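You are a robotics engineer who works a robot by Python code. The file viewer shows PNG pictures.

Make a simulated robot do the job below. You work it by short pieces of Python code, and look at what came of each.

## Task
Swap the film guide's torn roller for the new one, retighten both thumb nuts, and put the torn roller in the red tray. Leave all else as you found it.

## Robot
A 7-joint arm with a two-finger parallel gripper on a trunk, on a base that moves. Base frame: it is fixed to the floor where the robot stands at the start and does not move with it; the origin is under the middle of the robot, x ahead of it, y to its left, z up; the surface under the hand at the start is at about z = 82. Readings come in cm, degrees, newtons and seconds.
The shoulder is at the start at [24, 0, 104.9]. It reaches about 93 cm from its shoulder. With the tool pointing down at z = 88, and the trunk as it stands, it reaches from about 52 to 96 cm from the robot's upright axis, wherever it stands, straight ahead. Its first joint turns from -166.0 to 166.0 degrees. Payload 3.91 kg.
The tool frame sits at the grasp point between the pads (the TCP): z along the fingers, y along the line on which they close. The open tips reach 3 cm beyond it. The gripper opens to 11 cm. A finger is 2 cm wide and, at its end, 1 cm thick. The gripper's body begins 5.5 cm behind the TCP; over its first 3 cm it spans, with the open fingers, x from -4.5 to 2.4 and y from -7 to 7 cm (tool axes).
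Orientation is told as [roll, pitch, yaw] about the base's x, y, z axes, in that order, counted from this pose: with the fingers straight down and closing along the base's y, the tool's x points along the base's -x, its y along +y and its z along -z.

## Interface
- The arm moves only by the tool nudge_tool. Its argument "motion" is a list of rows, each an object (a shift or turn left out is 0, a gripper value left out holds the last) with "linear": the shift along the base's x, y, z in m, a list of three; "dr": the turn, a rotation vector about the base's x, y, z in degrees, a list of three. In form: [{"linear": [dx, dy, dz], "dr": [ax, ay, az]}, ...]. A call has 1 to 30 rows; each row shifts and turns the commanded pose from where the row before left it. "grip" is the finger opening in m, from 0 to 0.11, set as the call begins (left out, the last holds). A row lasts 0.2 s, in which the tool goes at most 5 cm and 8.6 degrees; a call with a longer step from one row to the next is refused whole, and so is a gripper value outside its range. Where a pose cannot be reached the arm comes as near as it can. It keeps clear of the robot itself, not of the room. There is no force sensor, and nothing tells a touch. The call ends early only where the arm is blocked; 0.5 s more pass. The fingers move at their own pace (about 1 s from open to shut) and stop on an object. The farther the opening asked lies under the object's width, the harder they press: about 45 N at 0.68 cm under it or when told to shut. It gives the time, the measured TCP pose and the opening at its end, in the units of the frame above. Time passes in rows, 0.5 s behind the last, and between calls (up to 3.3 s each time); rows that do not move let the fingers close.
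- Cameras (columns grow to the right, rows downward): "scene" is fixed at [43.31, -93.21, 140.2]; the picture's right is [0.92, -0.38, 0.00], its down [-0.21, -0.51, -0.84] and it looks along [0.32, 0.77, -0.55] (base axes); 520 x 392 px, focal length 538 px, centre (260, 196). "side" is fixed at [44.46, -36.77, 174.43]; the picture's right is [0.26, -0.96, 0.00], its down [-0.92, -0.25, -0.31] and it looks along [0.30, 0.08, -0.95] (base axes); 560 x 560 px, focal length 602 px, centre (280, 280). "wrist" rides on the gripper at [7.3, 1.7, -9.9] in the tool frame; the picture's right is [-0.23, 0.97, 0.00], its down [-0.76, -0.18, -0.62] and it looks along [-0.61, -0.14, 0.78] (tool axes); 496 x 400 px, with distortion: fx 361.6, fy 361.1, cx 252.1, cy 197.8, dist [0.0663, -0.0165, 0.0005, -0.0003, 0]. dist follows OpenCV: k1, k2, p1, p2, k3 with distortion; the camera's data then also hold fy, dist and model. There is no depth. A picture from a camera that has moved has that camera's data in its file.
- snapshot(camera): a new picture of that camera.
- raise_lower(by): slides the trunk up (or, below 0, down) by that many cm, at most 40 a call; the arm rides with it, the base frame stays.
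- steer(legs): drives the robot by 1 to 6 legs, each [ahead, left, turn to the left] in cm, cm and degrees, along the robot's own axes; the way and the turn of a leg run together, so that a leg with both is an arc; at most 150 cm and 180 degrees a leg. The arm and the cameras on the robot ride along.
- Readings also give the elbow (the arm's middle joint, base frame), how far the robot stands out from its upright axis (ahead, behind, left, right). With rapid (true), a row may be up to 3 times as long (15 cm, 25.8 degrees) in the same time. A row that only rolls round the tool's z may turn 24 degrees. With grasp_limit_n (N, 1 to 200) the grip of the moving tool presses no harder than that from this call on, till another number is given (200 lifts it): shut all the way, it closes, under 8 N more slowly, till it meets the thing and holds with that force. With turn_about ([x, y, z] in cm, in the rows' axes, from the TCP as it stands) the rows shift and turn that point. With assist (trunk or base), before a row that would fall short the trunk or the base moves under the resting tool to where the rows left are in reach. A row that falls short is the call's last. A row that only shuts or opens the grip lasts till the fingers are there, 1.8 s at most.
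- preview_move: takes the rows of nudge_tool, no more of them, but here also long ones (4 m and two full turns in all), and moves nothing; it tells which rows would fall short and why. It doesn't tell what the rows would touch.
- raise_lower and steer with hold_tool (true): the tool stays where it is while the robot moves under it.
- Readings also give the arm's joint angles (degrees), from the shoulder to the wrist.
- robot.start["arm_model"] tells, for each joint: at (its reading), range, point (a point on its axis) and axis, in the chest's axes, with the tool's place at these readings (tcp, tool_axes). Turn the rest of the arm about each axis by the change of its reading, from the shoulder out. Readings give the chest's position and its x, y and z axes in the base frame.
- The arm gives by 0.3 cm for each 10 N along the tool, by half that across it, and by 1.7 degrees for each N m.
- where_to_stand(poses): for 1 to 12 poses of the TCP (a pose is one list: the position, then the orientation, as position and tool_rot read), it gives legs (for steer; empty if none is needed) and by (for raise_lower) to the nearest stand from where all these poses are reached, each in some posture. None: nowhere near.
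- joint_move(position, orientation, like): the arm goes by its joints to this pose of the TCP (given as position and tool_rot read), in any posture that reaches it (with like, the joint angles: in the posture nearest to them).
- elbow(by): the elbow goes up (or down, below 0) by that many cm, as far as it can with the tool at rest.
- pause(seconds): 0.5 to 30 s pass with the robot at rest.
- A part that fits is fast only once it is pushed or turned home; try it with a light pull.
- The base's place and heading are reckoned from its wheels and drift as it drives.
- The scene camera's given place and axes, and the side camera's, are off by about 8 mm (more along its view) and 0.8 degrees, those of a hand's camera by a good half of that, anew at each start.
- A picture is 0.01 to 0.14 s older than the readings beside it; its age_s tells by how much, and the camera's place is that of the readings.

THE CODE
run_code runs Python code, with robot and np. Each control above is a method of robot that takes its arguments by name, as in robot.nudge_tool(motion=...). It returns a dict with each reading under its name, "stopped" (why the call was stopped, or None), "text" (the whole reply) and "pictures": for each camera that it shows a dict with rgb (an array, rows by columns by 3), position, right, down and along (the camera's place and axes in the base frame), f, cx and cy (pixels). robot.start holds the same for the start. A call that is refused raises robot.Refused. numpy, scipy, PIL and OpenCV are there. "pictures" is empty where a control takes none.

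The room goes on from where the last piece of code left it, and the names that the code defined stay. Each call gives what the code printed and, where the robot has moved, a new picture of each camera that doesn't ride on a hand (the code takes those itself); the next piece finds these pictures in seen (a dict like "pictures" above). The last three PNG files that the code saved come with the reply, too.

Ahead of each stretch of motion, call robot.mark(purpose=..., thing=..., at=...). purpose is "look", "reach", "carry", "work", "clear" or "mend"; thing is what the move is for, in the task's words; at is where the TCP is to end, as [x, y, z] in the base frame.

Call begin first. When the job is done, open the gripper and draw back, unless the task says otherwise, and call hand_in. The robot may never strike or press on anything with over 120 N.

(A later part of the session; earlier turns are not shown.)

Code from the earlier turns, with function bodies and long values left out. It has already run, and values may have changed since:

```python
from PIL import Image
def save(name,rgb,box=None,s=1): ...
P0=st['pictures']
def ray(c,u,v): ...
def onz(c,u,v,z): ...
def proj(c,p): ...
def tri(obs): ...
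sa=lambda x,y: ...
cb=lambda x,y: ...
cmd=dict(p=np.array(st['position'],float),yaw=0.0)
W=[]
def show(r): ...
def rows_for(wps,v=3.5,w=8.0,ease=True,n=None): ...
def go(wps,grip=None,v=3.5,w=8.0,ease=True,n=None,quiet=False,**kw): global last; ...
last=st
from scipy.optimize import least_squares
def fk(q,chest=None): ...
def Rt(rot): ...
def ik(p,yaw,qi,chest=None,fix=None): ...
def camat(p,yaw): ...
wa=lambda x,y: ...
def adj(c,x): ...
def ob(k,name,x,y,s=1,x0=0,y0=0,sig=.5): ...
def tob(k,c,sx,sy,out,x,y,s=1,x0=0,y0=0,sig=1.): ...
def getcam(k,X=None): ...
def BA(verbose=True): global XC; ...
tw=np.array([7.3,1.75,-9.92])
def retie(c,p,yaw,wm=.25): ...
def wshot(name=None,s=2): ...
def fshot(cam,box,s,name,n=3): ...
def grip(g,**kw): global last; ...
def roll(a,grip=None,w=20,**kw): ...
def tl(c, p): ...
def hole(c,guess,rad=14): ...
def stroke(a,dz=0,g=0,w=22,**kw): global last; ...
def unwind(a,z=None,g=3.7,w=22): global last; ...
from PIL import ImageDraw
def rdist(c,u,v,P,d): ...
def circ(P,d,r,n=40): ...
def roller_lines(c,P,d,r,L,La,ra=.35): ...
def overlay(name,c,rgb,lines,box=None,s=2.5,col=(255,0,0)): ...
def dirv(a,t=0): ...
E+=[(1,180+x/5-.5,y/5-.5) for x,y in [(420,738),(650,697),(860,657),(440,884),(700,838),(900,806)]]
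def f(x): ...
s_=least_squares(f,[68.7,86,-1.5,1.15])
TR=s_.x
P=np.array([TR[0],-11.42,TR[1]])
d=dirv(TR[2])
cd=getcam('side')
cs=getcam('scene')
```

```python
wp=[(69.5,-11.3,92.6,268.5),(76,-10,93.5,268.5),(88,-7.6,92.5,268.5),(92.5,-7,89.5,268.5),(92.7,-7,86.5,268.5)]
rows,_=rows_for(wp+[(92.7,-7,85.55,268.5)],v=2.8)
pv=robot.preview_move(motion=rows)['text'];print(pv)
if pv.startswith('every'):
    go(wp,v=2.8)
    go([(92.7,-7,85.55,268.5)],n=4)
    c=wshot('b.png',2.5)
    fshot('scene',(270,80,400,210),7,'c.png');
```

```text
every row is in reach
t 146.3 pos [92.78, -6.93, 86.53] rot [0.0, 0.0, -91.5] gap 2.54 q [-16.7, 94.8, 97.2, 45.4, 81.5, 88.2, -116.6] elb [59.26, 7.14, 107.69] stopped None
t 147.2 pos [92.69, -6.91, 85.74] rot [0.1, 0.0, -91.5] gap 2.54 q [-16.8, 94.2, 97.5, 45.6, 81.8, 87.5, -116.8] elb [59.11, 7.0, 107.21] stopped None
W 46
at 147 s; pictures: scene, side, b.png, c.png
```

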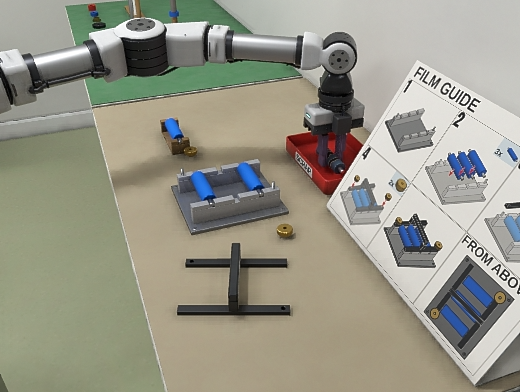

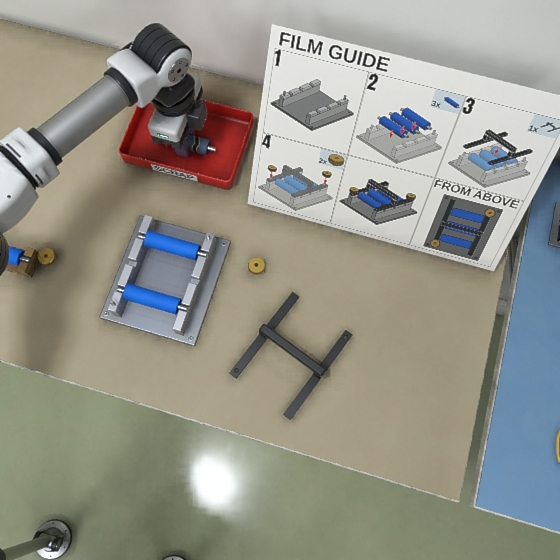

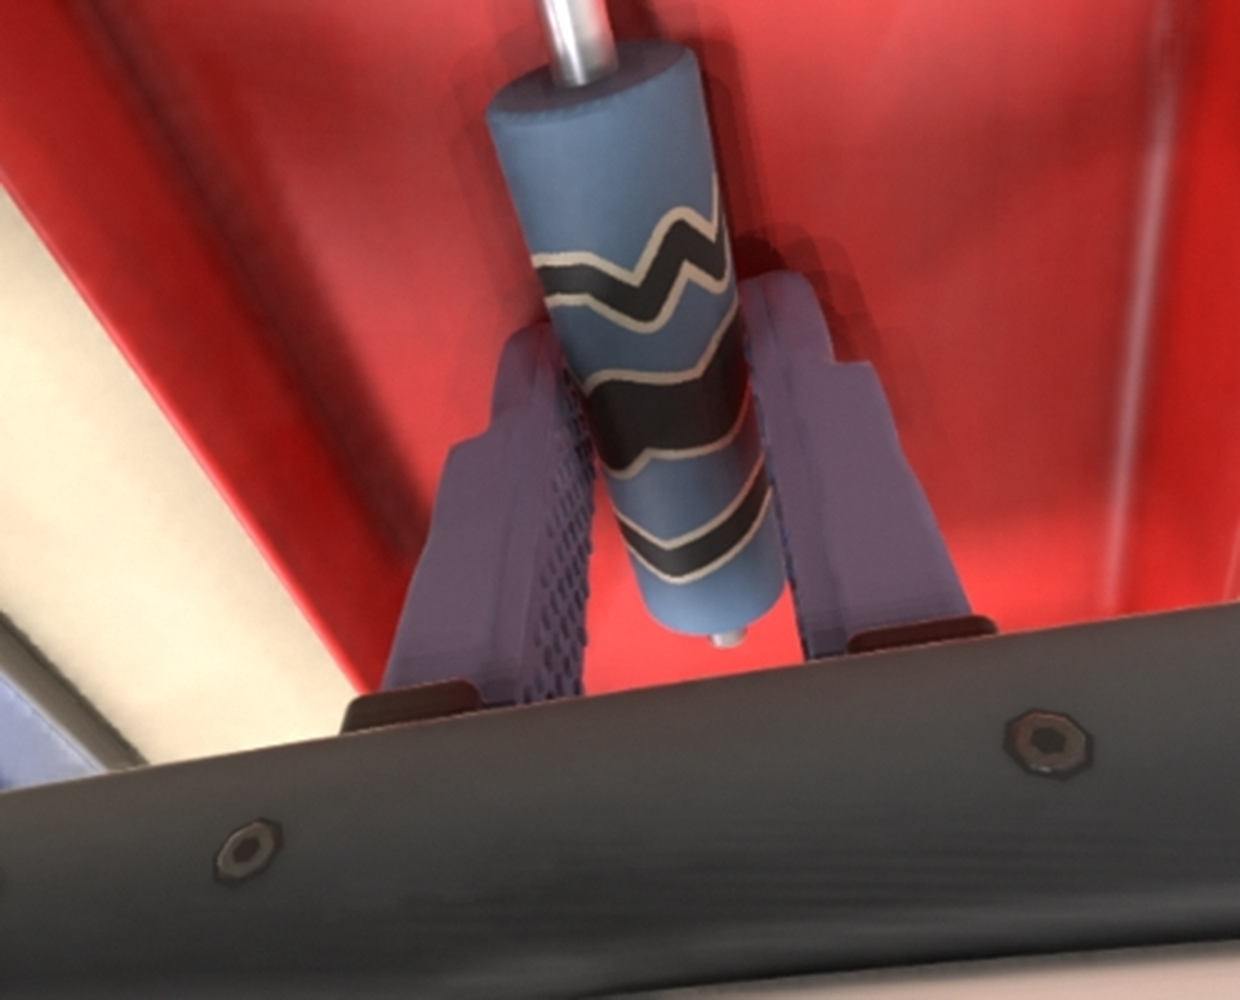

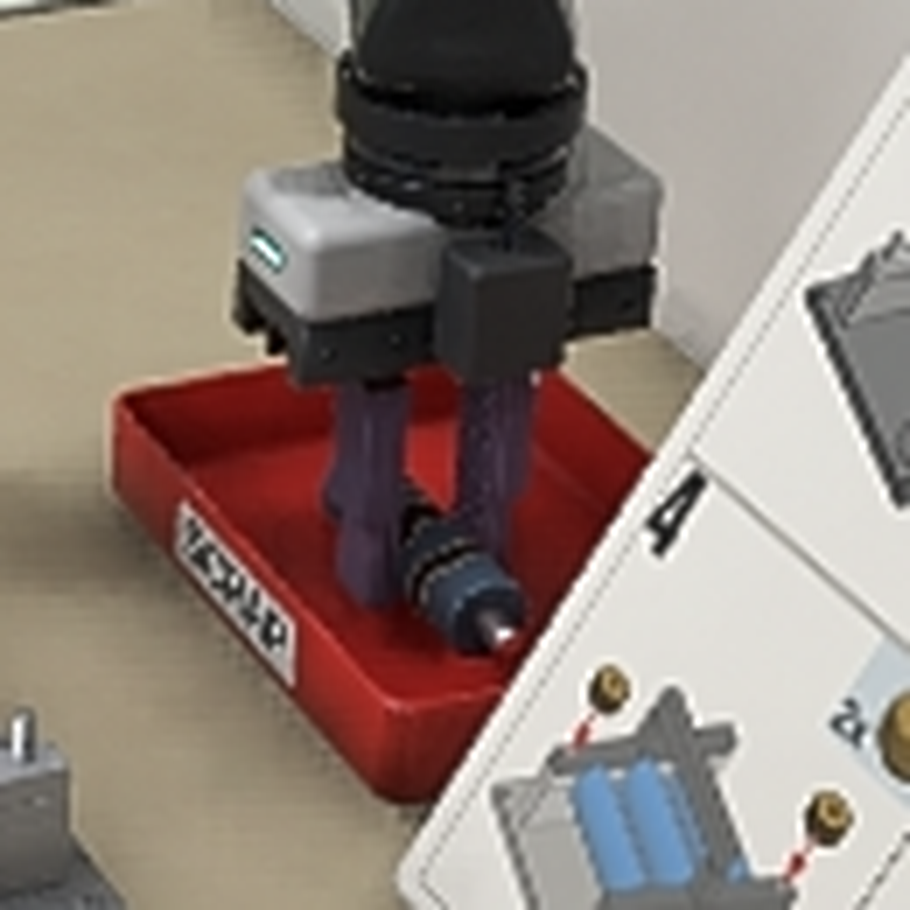

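```python
E=[(18,x/2.5-.5,y/2.5-.5) for x,y in [(618,560),(611,685),(697,560),(686,675)]]
E+=[('scene',152+x/22-.5,110+y/22-.5) for x,y in [(290,340),(435,600),(535,270),(690,560)]]
E+=[('side',x/7-.5,200+y/7-.5) for x,y in [(5,305),(140,342),(5,426),(105,455)]]
def f(x): return [rdist(getcam(k),u,v,np.array([x[0],15.3,x[1]]),dirv(x[2]))-1.27 for k,u,v in E]
s_=least_squares(f,[65.3,85,-1.5]);print(s_.x,s_.fun)
print(tri([(getcam(18),662/2.5-.5,510/2.5-.5),(getcam('scene'),152+605/22-.5,110+695/22-.5),(getcam('side'),205/7-.5,200+420/7-.5)]))
NR=s_.x
P=np.array([NR[0],15.4,NR[1]]);d=dirv(NR[2])
overlay('a.png',getcam(18),W[18]['rgb'],roller_lines(getcam(18),P,d,1.27,8.5,11.3),(215,170,315,290),8)
overlay('b.png',getcam('scene'),P0['scene']['rgb'],roller_lines(getcam('scene'),P,d,1.27,8.5,11.3),(152,110,202,160),18)
```

```text
[65.35 84.87 -0.97] [ 0.03  0.06 -0.03  0.08  0.02 -0.07  0.01 -0.06  0.04  0.06  0.07  0.08]
(array([65.23,  9.86, 84.77]), [0.06, 0.11, 0.08])
at 147 s; pictures: a.png, b.png
```

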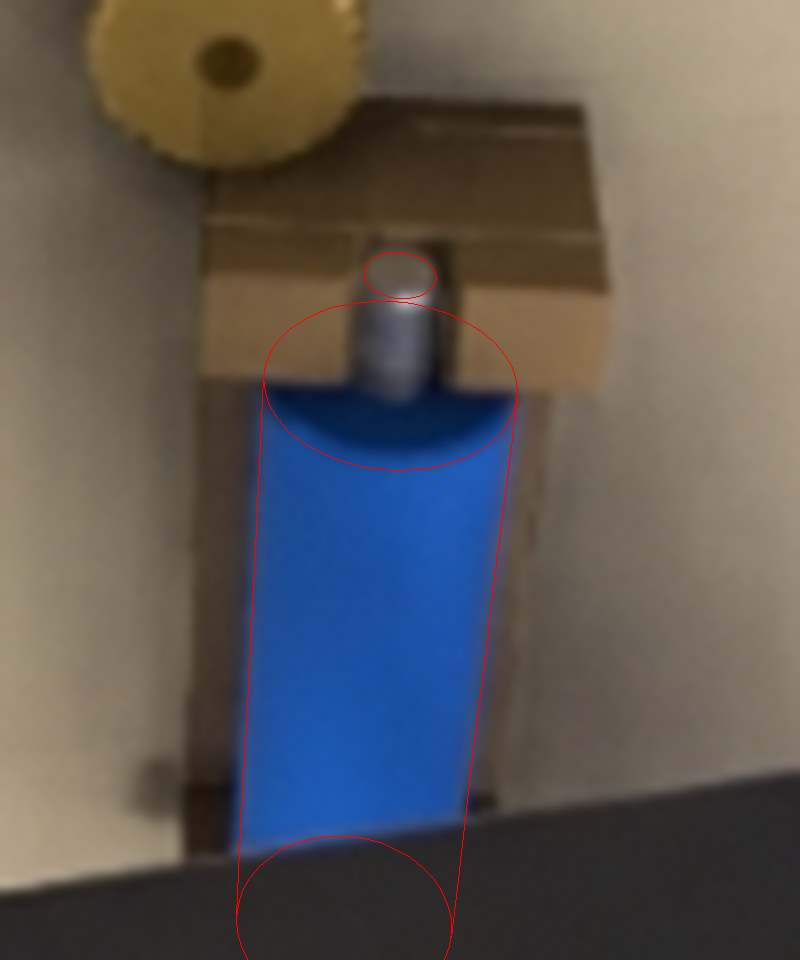

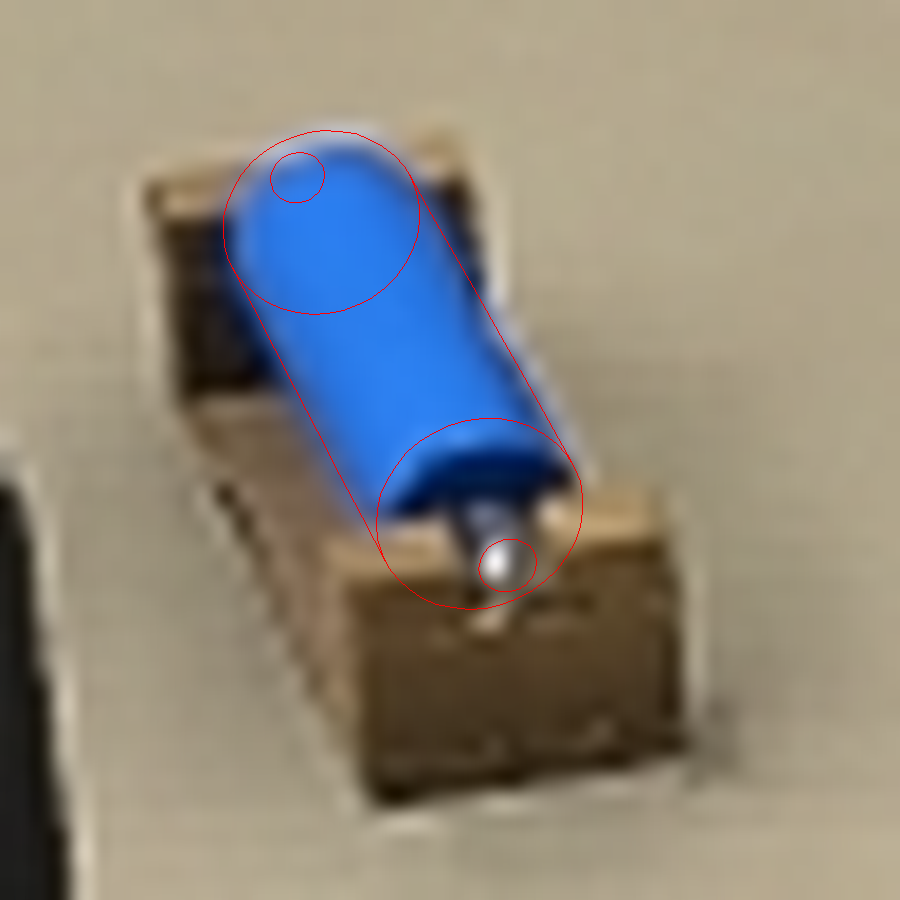

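```python
robot.mark(purpose='clear',thing='torn roller',at=[92.7,-7,90])
grip(3.8)
robot.mark(purpose='reach',thing='new roller',at=[65.35,15.4,86.85])
wp=[(92.7,-7,89.5,268.5),(88,-3,93,268.5),(70,12,94,268.6),(65.35,15.4,92.15,268.7)]
rows,_=rows_for(wp+[(65.35,15.4,86.85,268.7)],v=3.5)
pv=robot.preview_move(motion=rows)['text'];print(pv)
if pv.startswith('every'):
    go(wp,v=3.5)
    c=wshot('b.png',2.5)
    cc=getcam(len(W)-1)
    overlay('a.png',cc,c['rgb'],roller_lines(cc,np.array([65.35,15.4,84.85]),dirv(-1.3),1.27,8.5,11.3),(150,0,380,220),5)
```

```text
t 148.0 pos [92.65, -6.91, 85.63] rot [0.1, 0.1, -91.5] gap 3.84 q [-16.8, 94.1, 97.6, 45.7, 81.8, 87.5, -116.8] elb [59.4, 6.92, 107.27] stopped None
every row is in reach
t 151.2 pos [65.44, 15.25, 92.39] rot [0.1, 0.0, -91.5] gap 3.84 q [-78.8, 102.0, 85.8, 114.8, 77.4, 88.6, -124.7] elb [34.12, 33.68, 112.67] stopped None
W 47
at 151 s; pictures: scene, side, b.png, a.png
```

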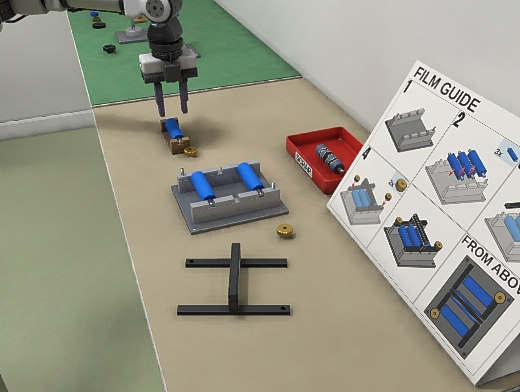

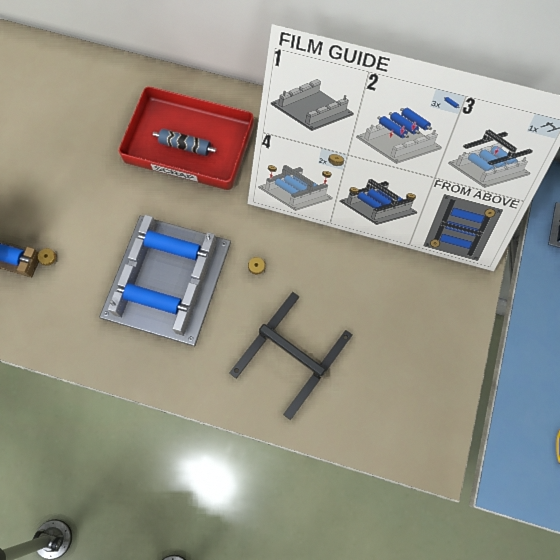

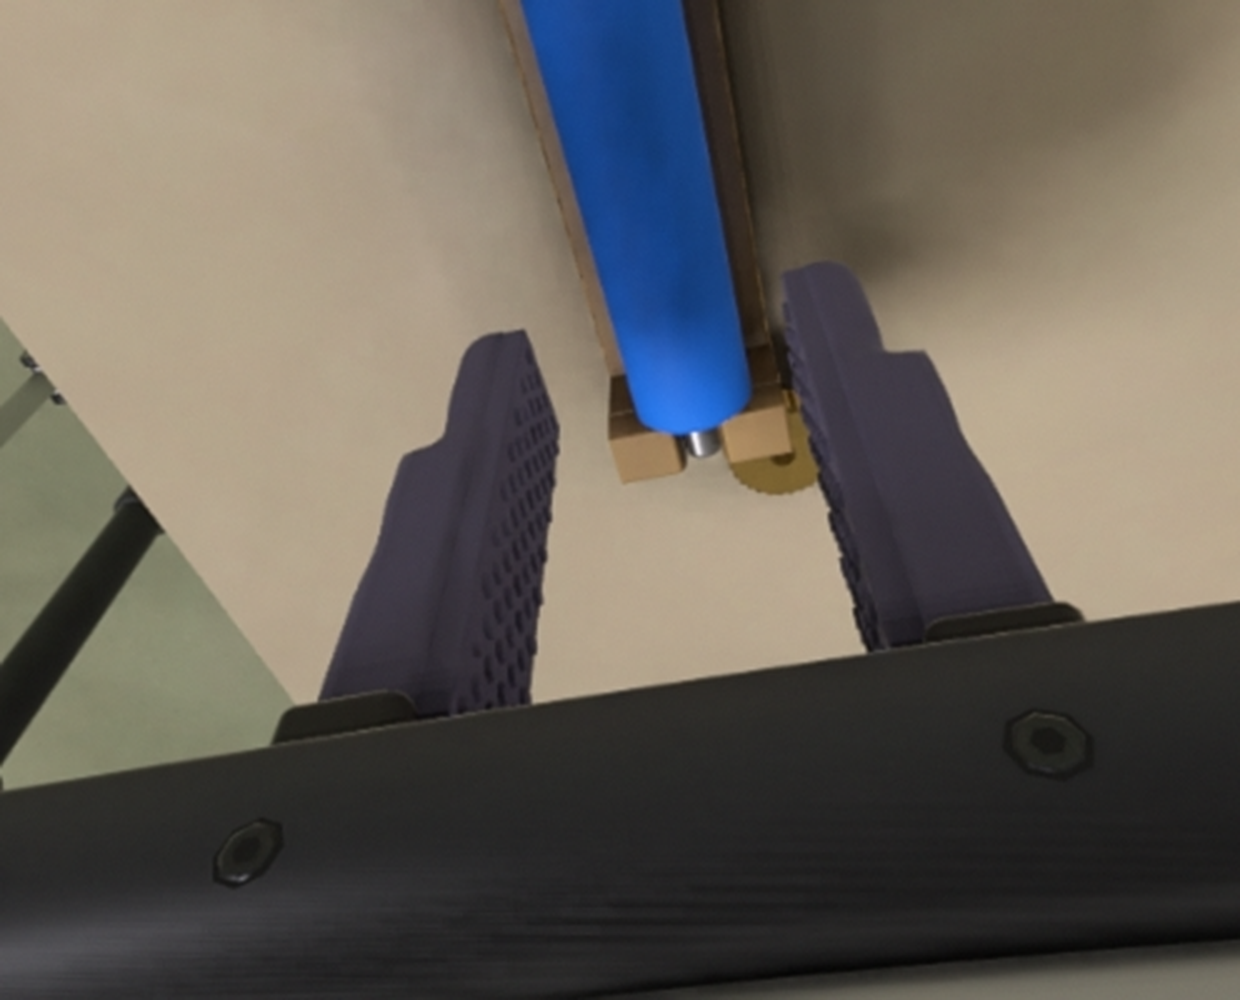

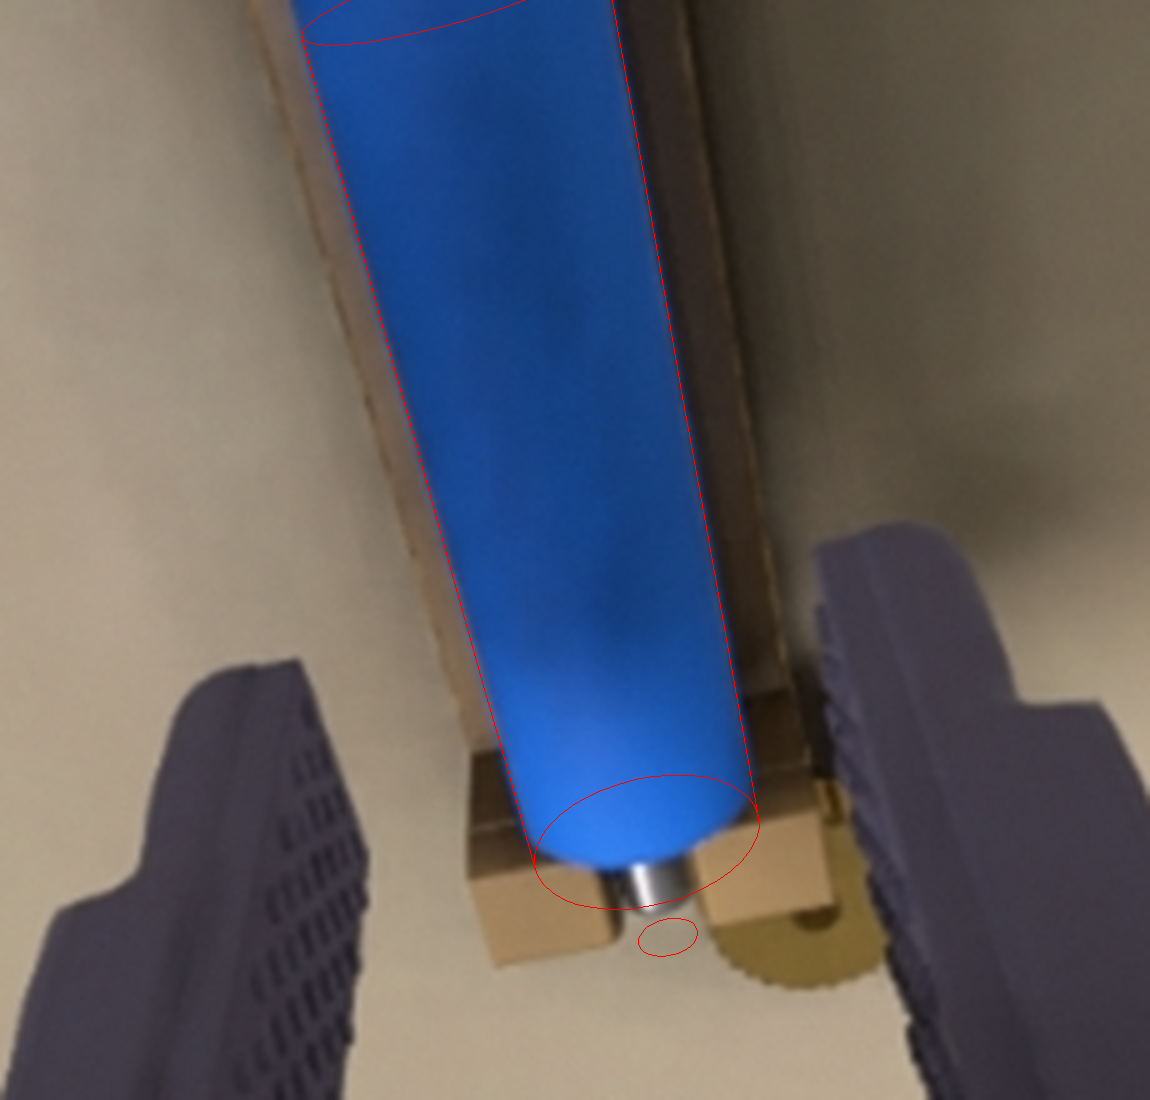

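```python
def rebase(k=.6):
    cmd['p']=cmd['p']+k*(np.array(last['position'])-cmd['p'])
print(fk(np.array(last['joint angles']),[14,0,104.85])[0],W[47]['position']-Rt(W[47]['rot'])@tw)
rebase()
print(cmd)
go([(cmd['p'][0]-.03,cmd['p'][1]+.5,86.85,268.6)],grip=3.3,v=1.8)
c=wshot('a.png',2.5);print(cmd)
save('b.png',np.hstack([W[43]['rgb'][:270,170:340],c['rgb'][:270,170:340]]),None,4)
```

```text
[65.38 15.25 92.06] [65.37 15.36 92.21]
{'p': array([65.4 , 15.31, 92.29]), 'yaw': 268.7}
t 153.0 pos [65.43, 15.86, 86.79] rot [0.1, 0.0, -91.4] gap 3.51 q [-78.7, 98.5, 92.0, 115.5, 83.1, 84.5, -124.8] elb [34.44, 34.07, 110.46] stopped None
W 48
{'p': array([65.37, 15.81, 86.85]), 'yaw': 268.6}
at 153 s; pictures: scene, side, a.png, b.png
```

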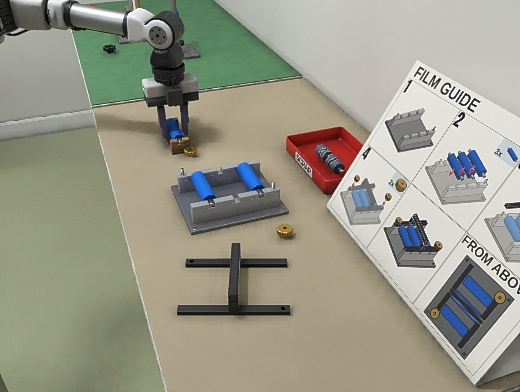

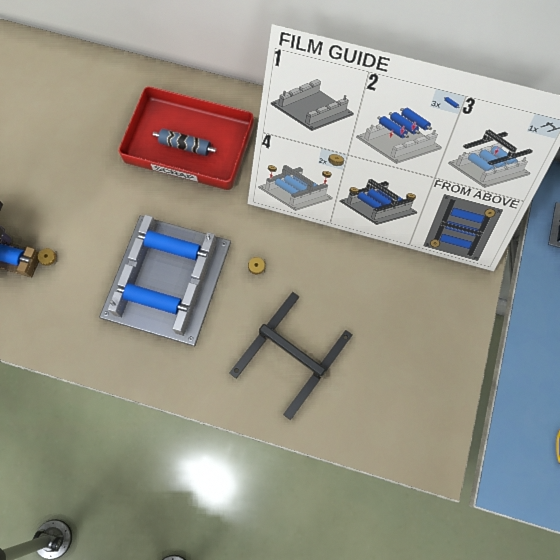

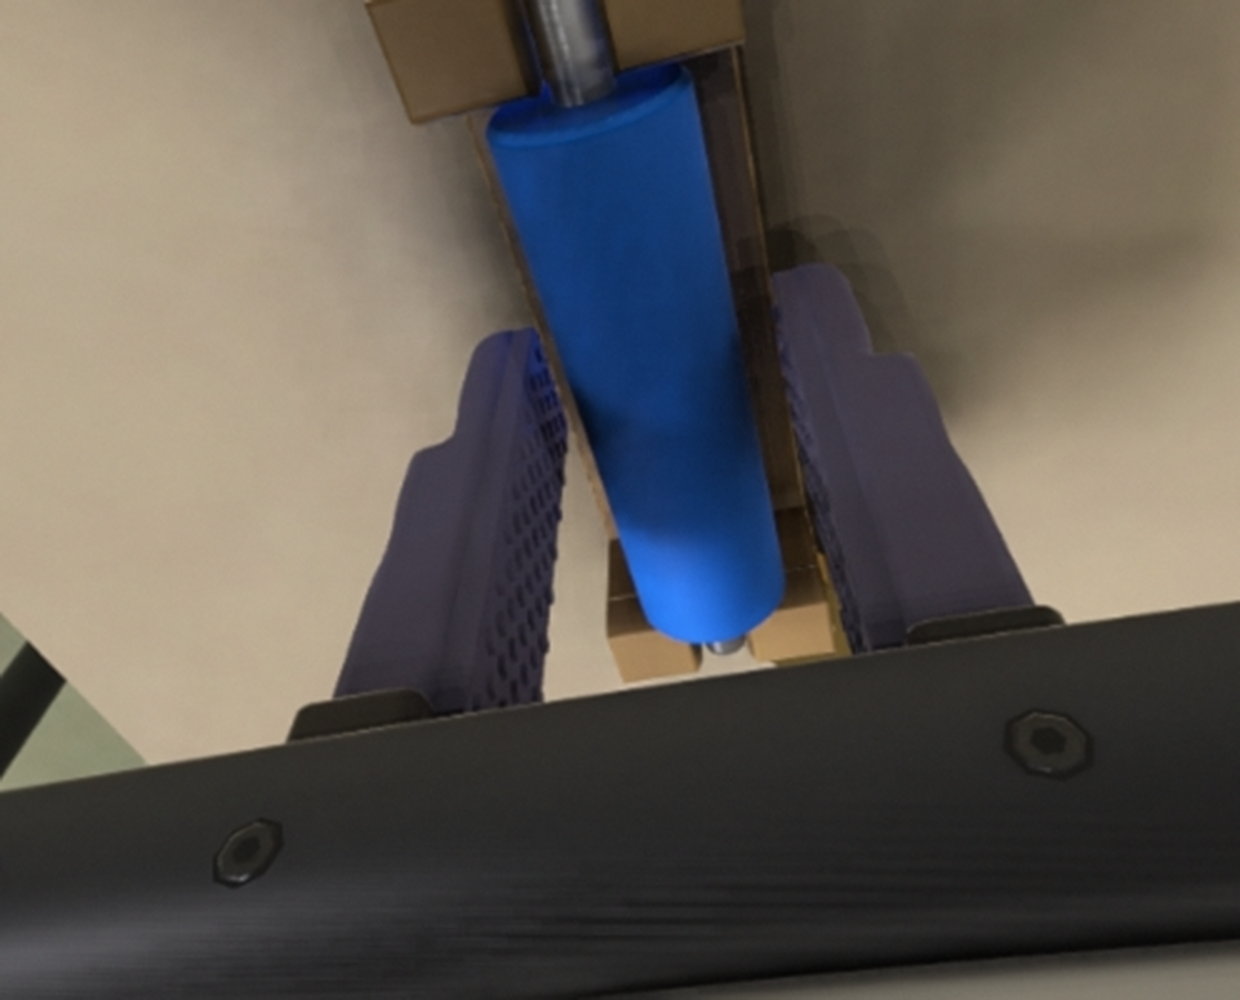

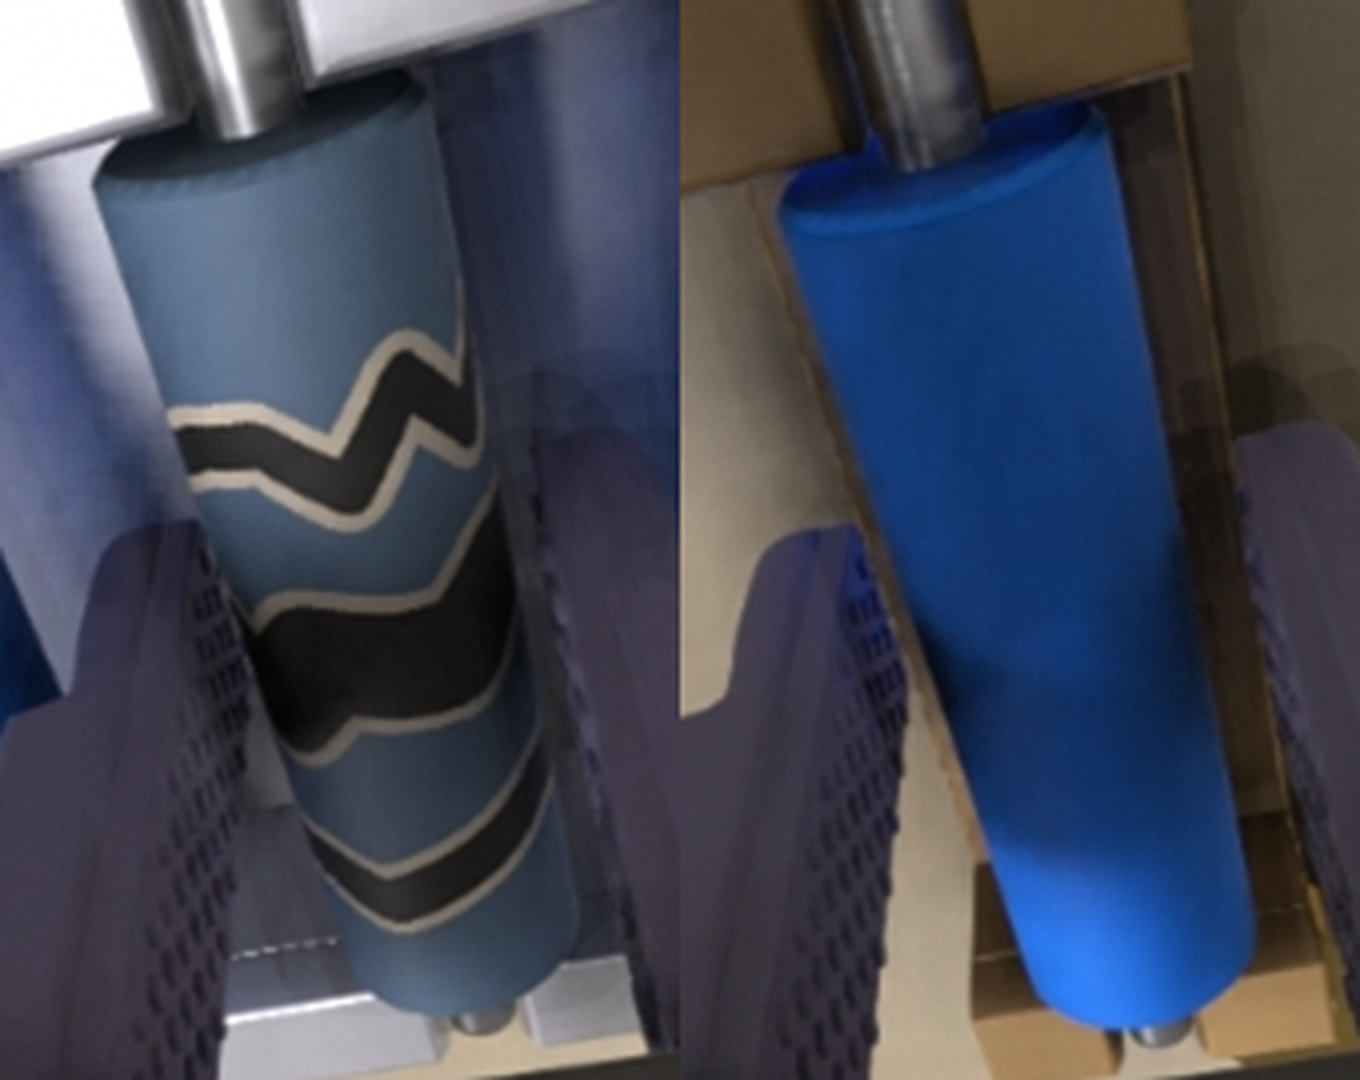

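```python
grip(0,grasp_limit_n=15)
c=wshot()
rebase(.5)
robot.mark(purpose='carry',thing='new roller',at=[68.67,-11.2,87.9])
x,y=cmd['p'][:2]
go([(x,y,89.2,268.6)],v=.9)
go([(x+.1,y-1,92,268.6),(66.3,8,93.5,268.6),(68.3,-8,93.5,268.5),(68.67,-11.2,92,268.5),(68.67,-11.2,90.5,268.5)],v=2.8)
c=wshot('a.png',2.5);print(cmd)
save('b.png',W[45]['rgb'],None,2.5)
fshot('scene',(160,120,310,250),7,'c.png');
```

```text
t 154.2 pos [65.48, 15.86, 86.71] rot [-0.1, 0.0, -91.4] gap 2.54 q [-78.7, 98.6, 92.0, 115.5, 83.1, 84.6, -124.8] elb [34.44, 34.07, 110.46] stopped None
W 49
t 155.5 pos [65.43, 15.8, 89.19] rot [0.0, 0.0, -91.4] gap 2.54 q [-79.0, 100.3, 89.4, 115.2, 80.4, 86.2, -124.4] elb [34.18, 34.15, 111.61] stopped None
t 158.5 pos [68.66, -11.31, 90.42] rot [0.0, 0.0, -91.4] gap 2.54 q [-42.2, 104.9, 90.8, 111.2, 76.4, 84.0, -156.7] elb [52.3, 20.82, 113.89] stopped None
W 50
{'p': array([ 68.67, -11.2 ,  90.5 ]), 'yaw': 268.5}
at 158 s; pictures: scene, side, a.png, b.png, c.png
```

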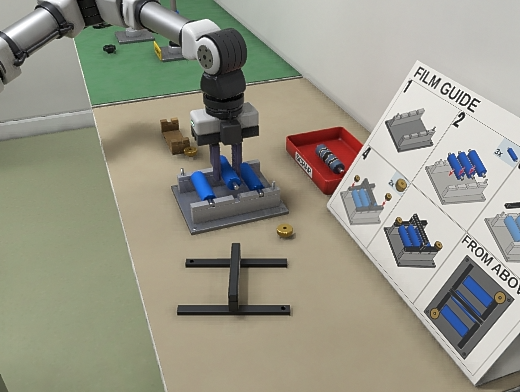

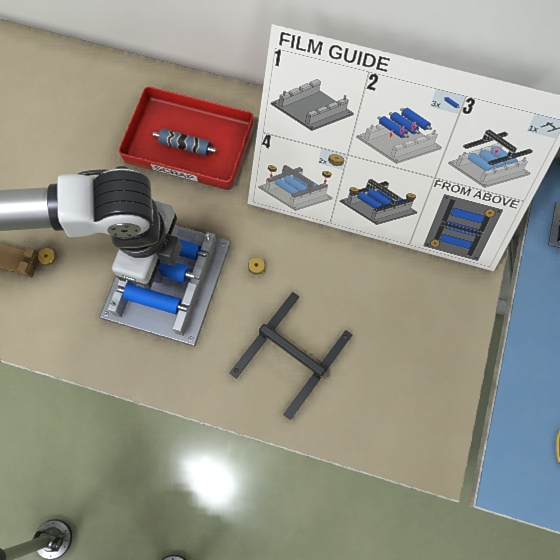

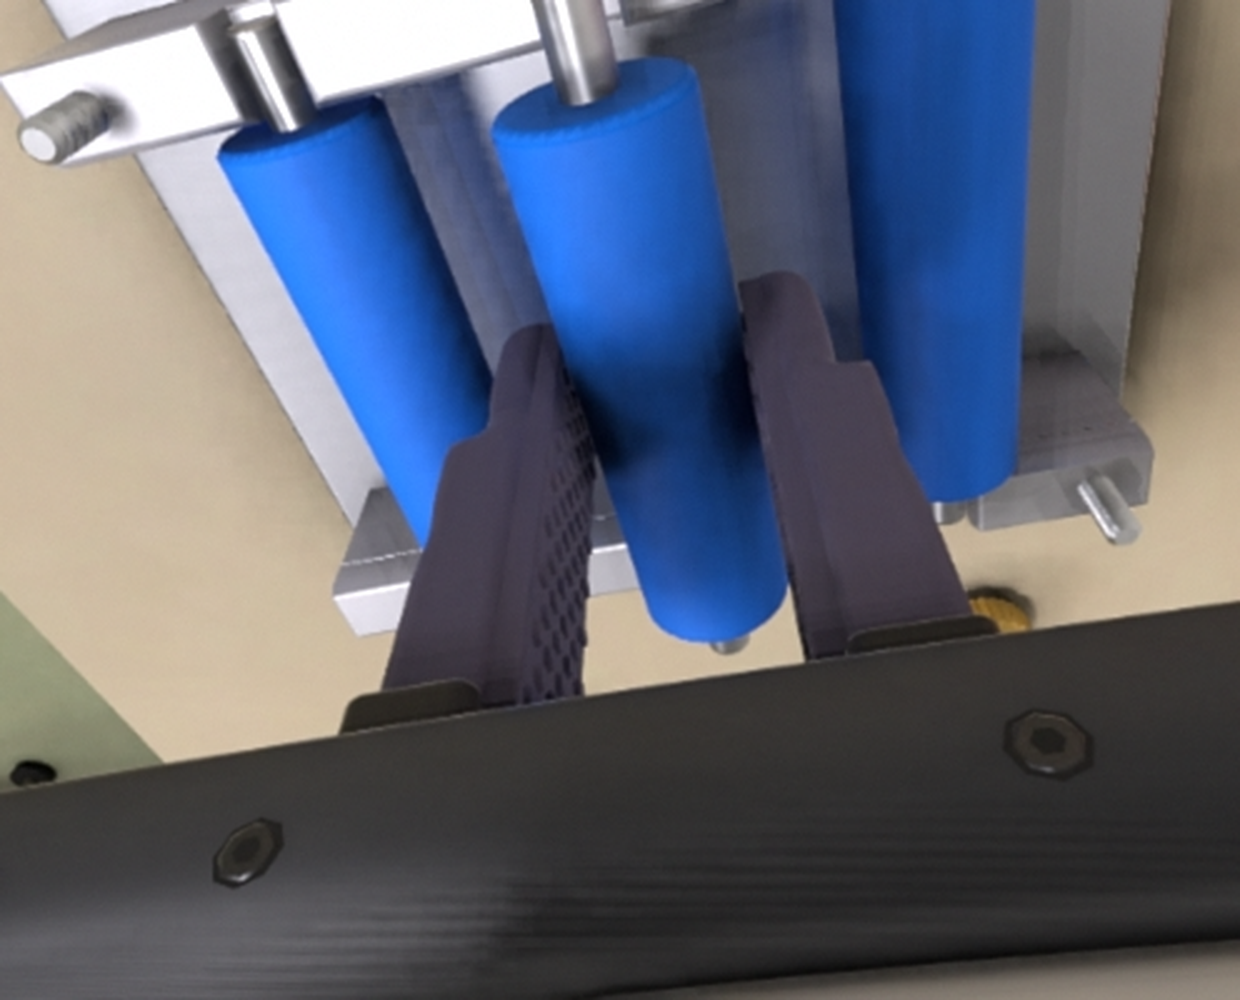

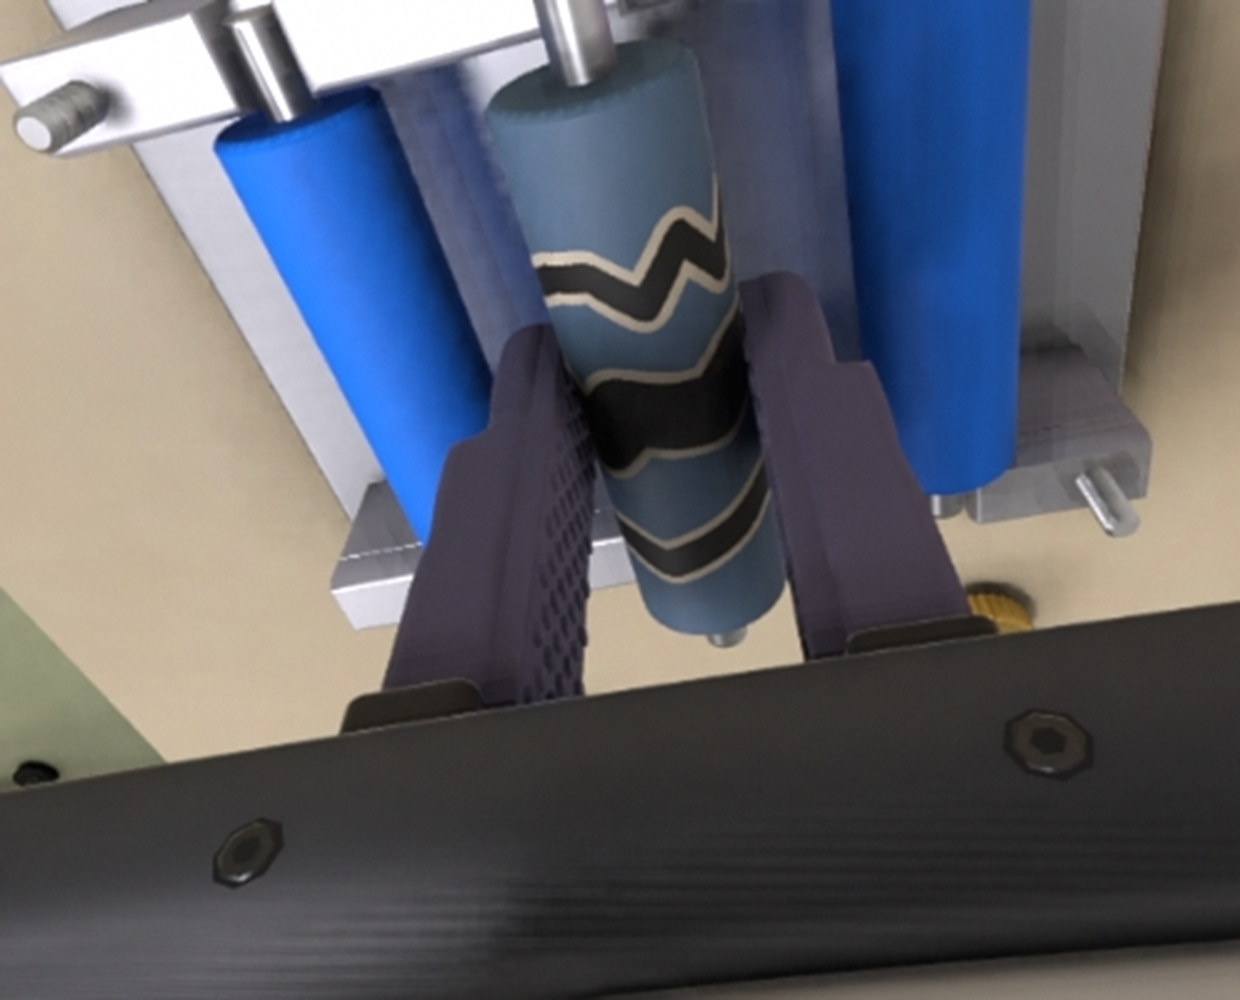

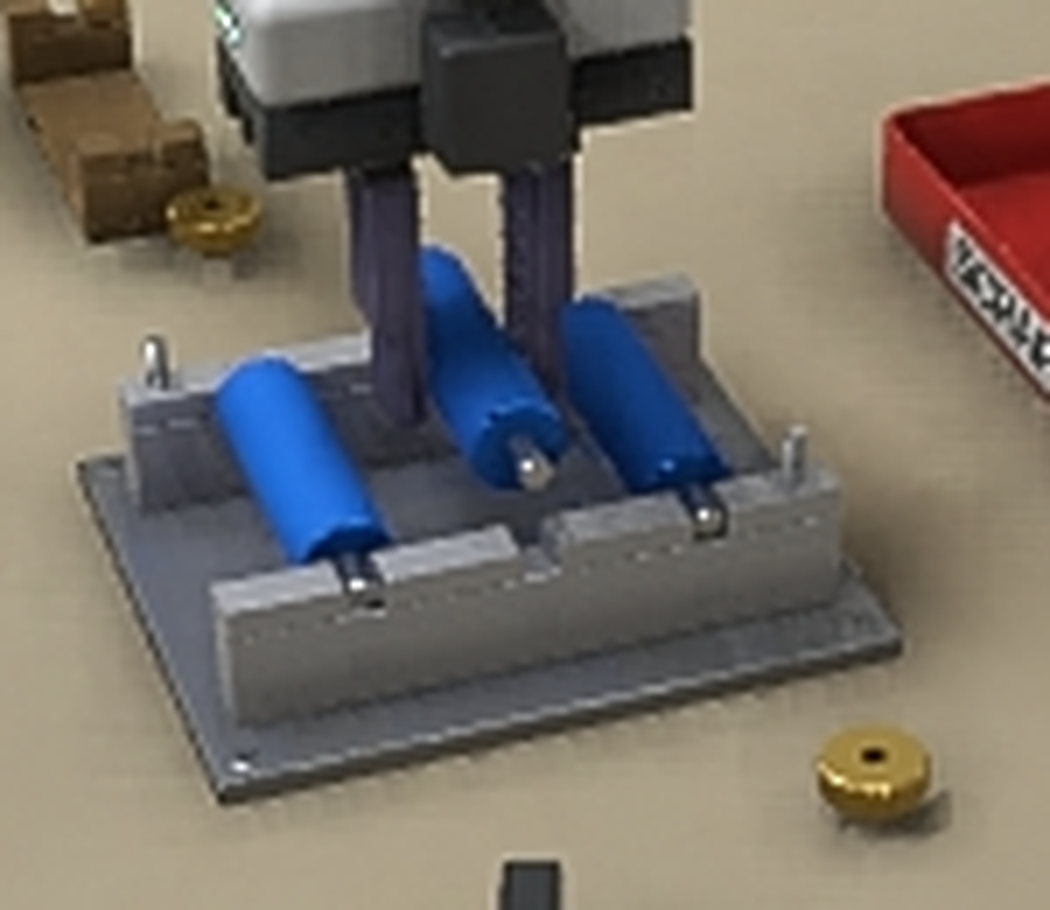

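```python
go([(68.67,-11.09,89.8,268.5),(68.67,-11.09,87.9,268.5)],v=.5)
c=wshot('a.png',2.5);print(cmd)
save('b.png',W[44]['rgb'],None,2.5)
fshot('scene',(160,120,310,250),7,'c.png');
```

```text
t 160.0 pos [68.64, -11.13, 87.91] rot [0.0, 0.0, -91.4] gap 2.54 q [-42.1, 103.3, 93.4, 111.9, 78.8, 82.0, -157.1] elb [52.29, 21.15, 112.9] stopped None
W 51
{'p': array([ 68.67, -11.09,  87.9 ]), 'yaw': 268.5}
at 160 s; pictures: scene, side, a.png, b.png, c.png
```

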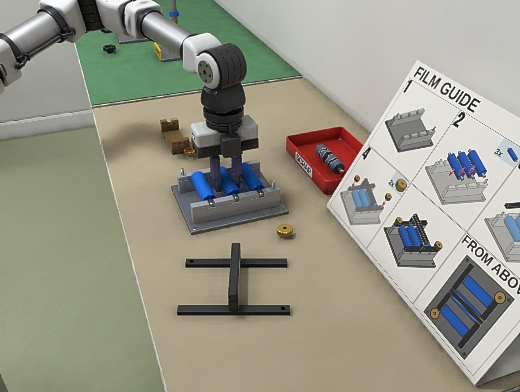

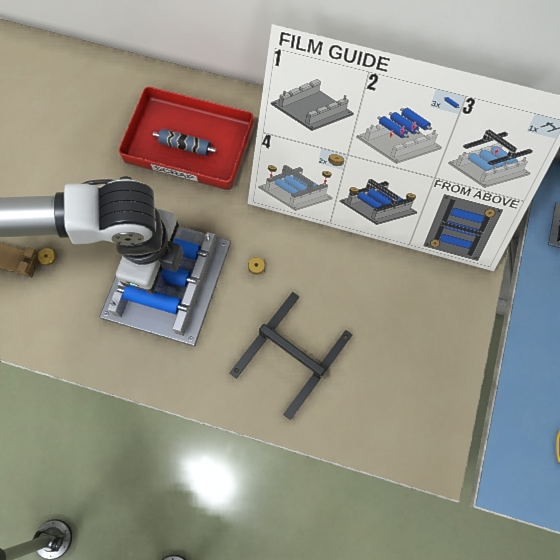

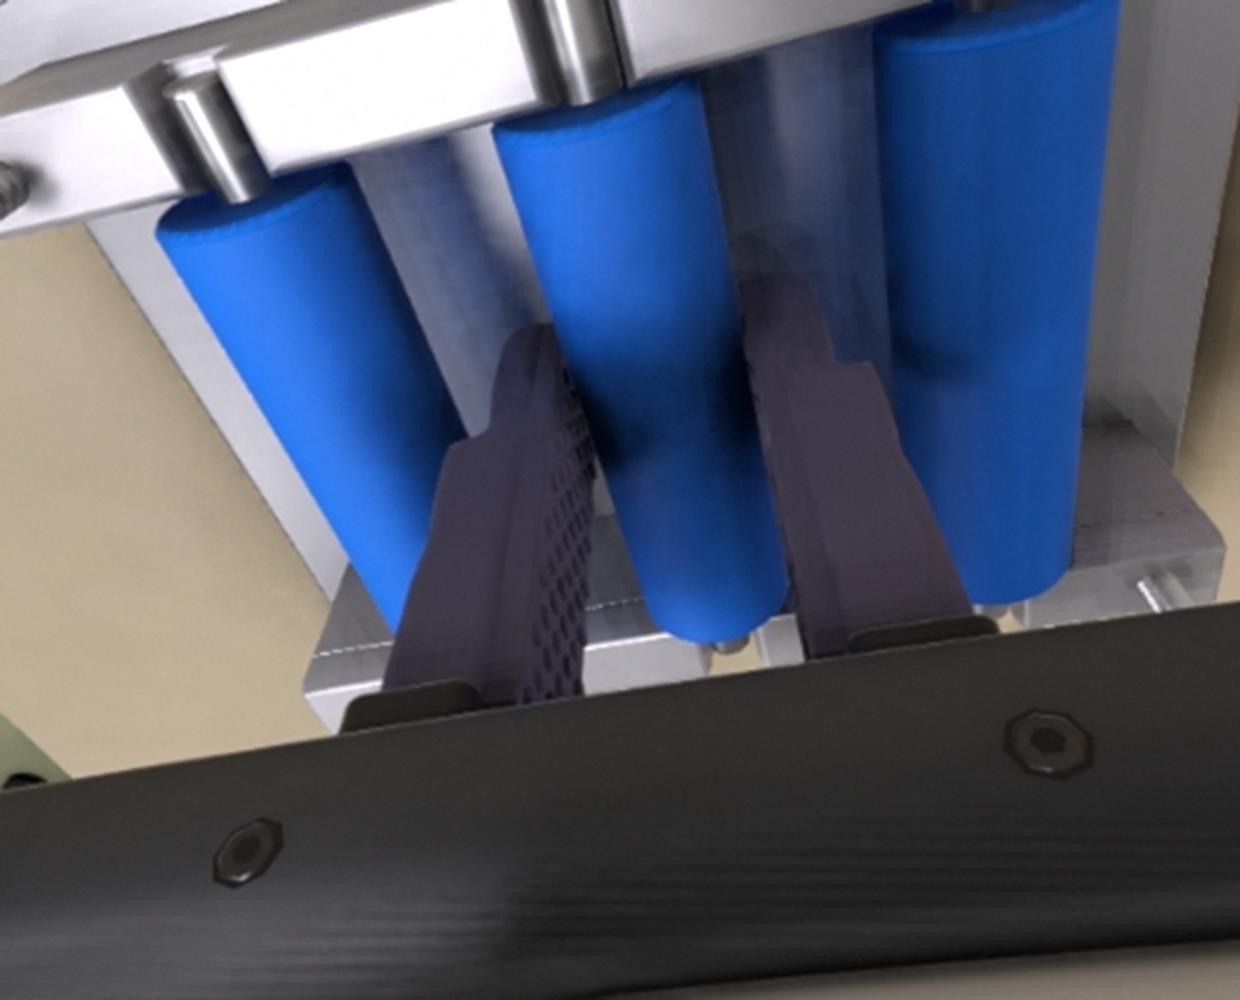

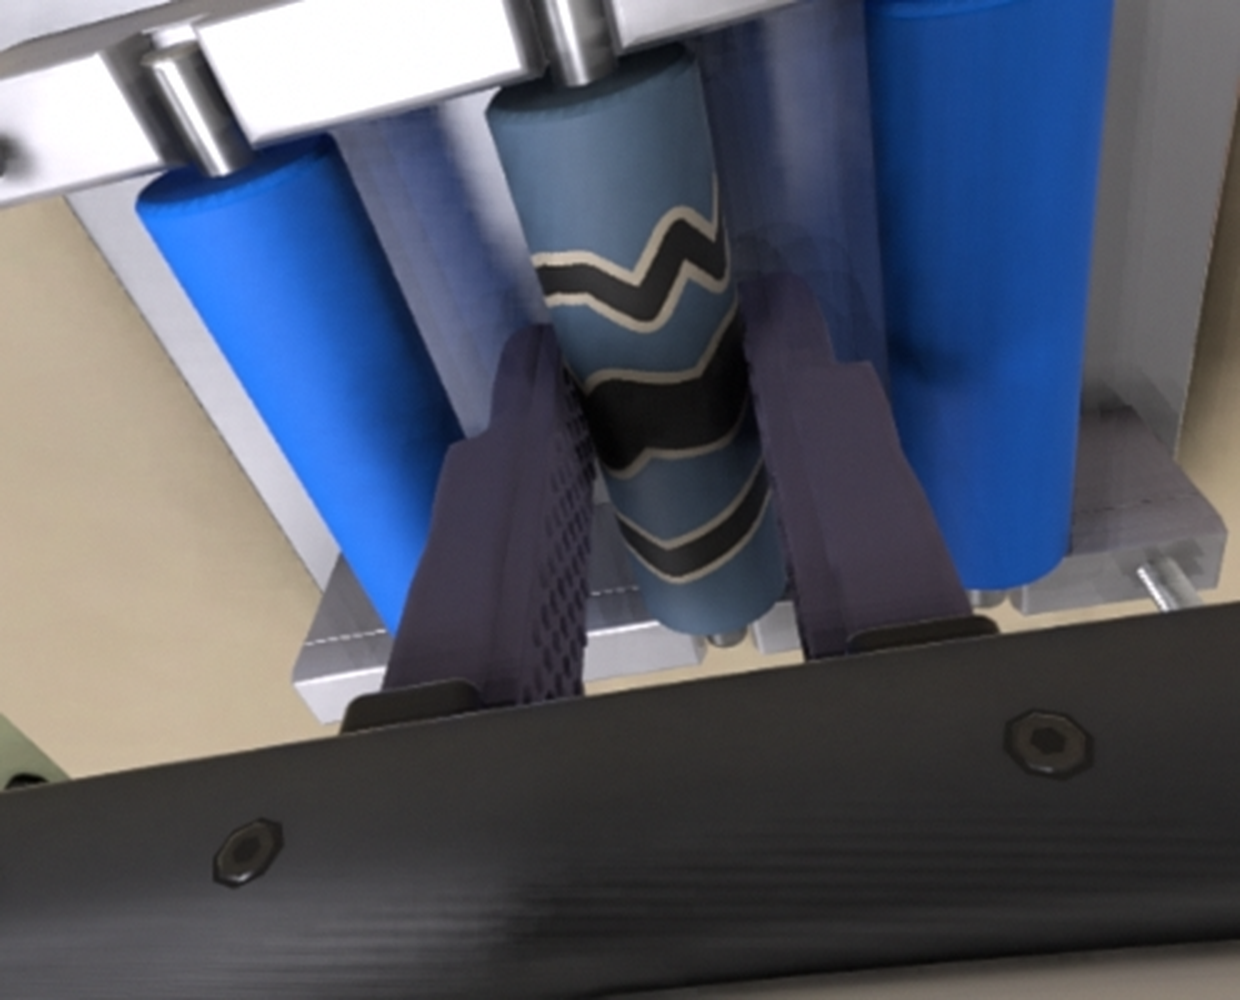

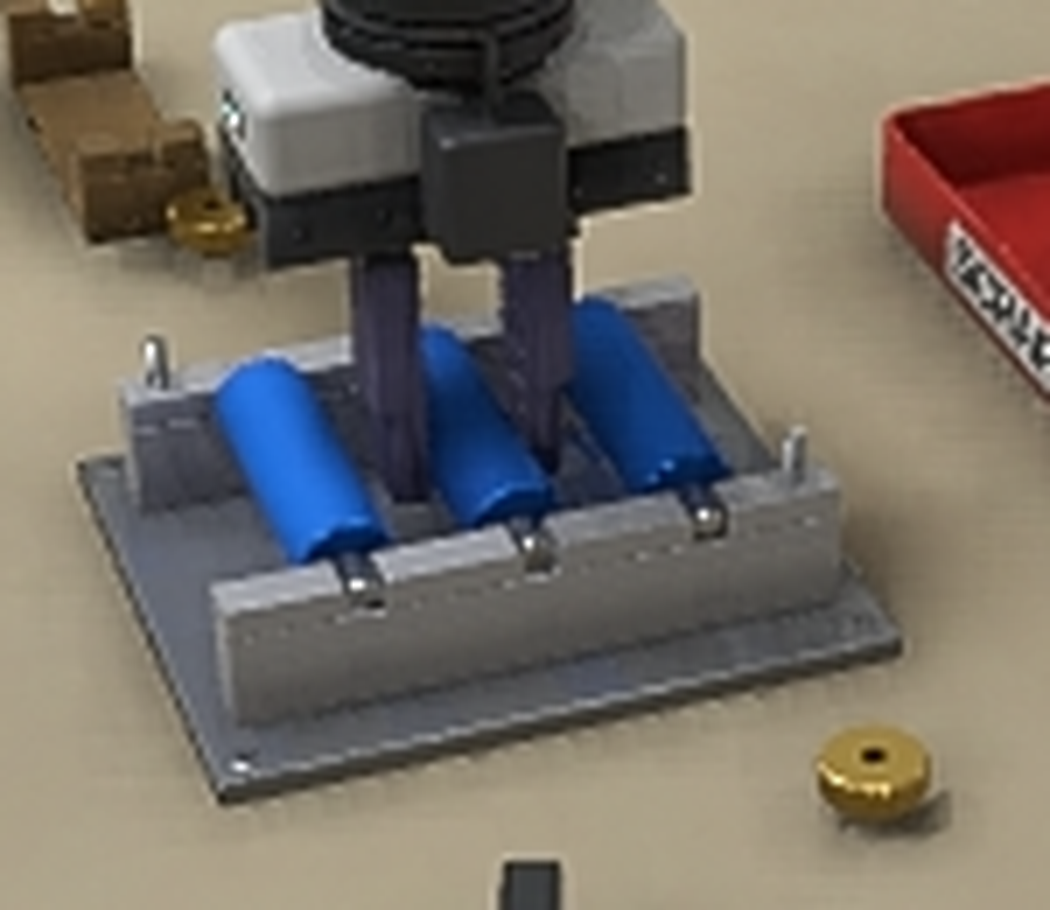

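```python
robot.mark(purpose='clear',thing='new roller',at=[68.67,-11.1,92])
grip(3.2)
c=wshot('a.png',2.5)
robot.mark(purpose='reach',thing='clamp frame handle',at=[62.05,-34.05,86.6])
go([(68.67,-11.09,91.5,268.5),(67.5,-15.5,93.8,264),(63,-31,93,251),(62.05,-34.05,90.5,248),(62.05,-34.05,86.6,248)],v=2.8)
c=wshot('b.png',2.5)
fshot('scene',(160,120,310,250),7,'c.png');
```

```text
t 160.9 pos [68.66, -11.11, 87.9] rot [0.0, 0.0, -91.4] gap 3.25 q [-42.1, 103.2, 93.5, 111.9, 78.9, 81.9, -157.2] elb [52.38, 21.08, 112.79] stopped None
W 52
t 164.1 pos [61.91, -34.2, 86.4] rot [-0.1, 0.4, -111.8] gap 3.25 q [-8.2, 101.9, 96.6, 101.4, 79.6, 81.6, -159.8] elb [59.67, 1.73, 111.7] stopped None
W 53
at 164 s; pictures: scene, side, a.png, b.png, c.png
```

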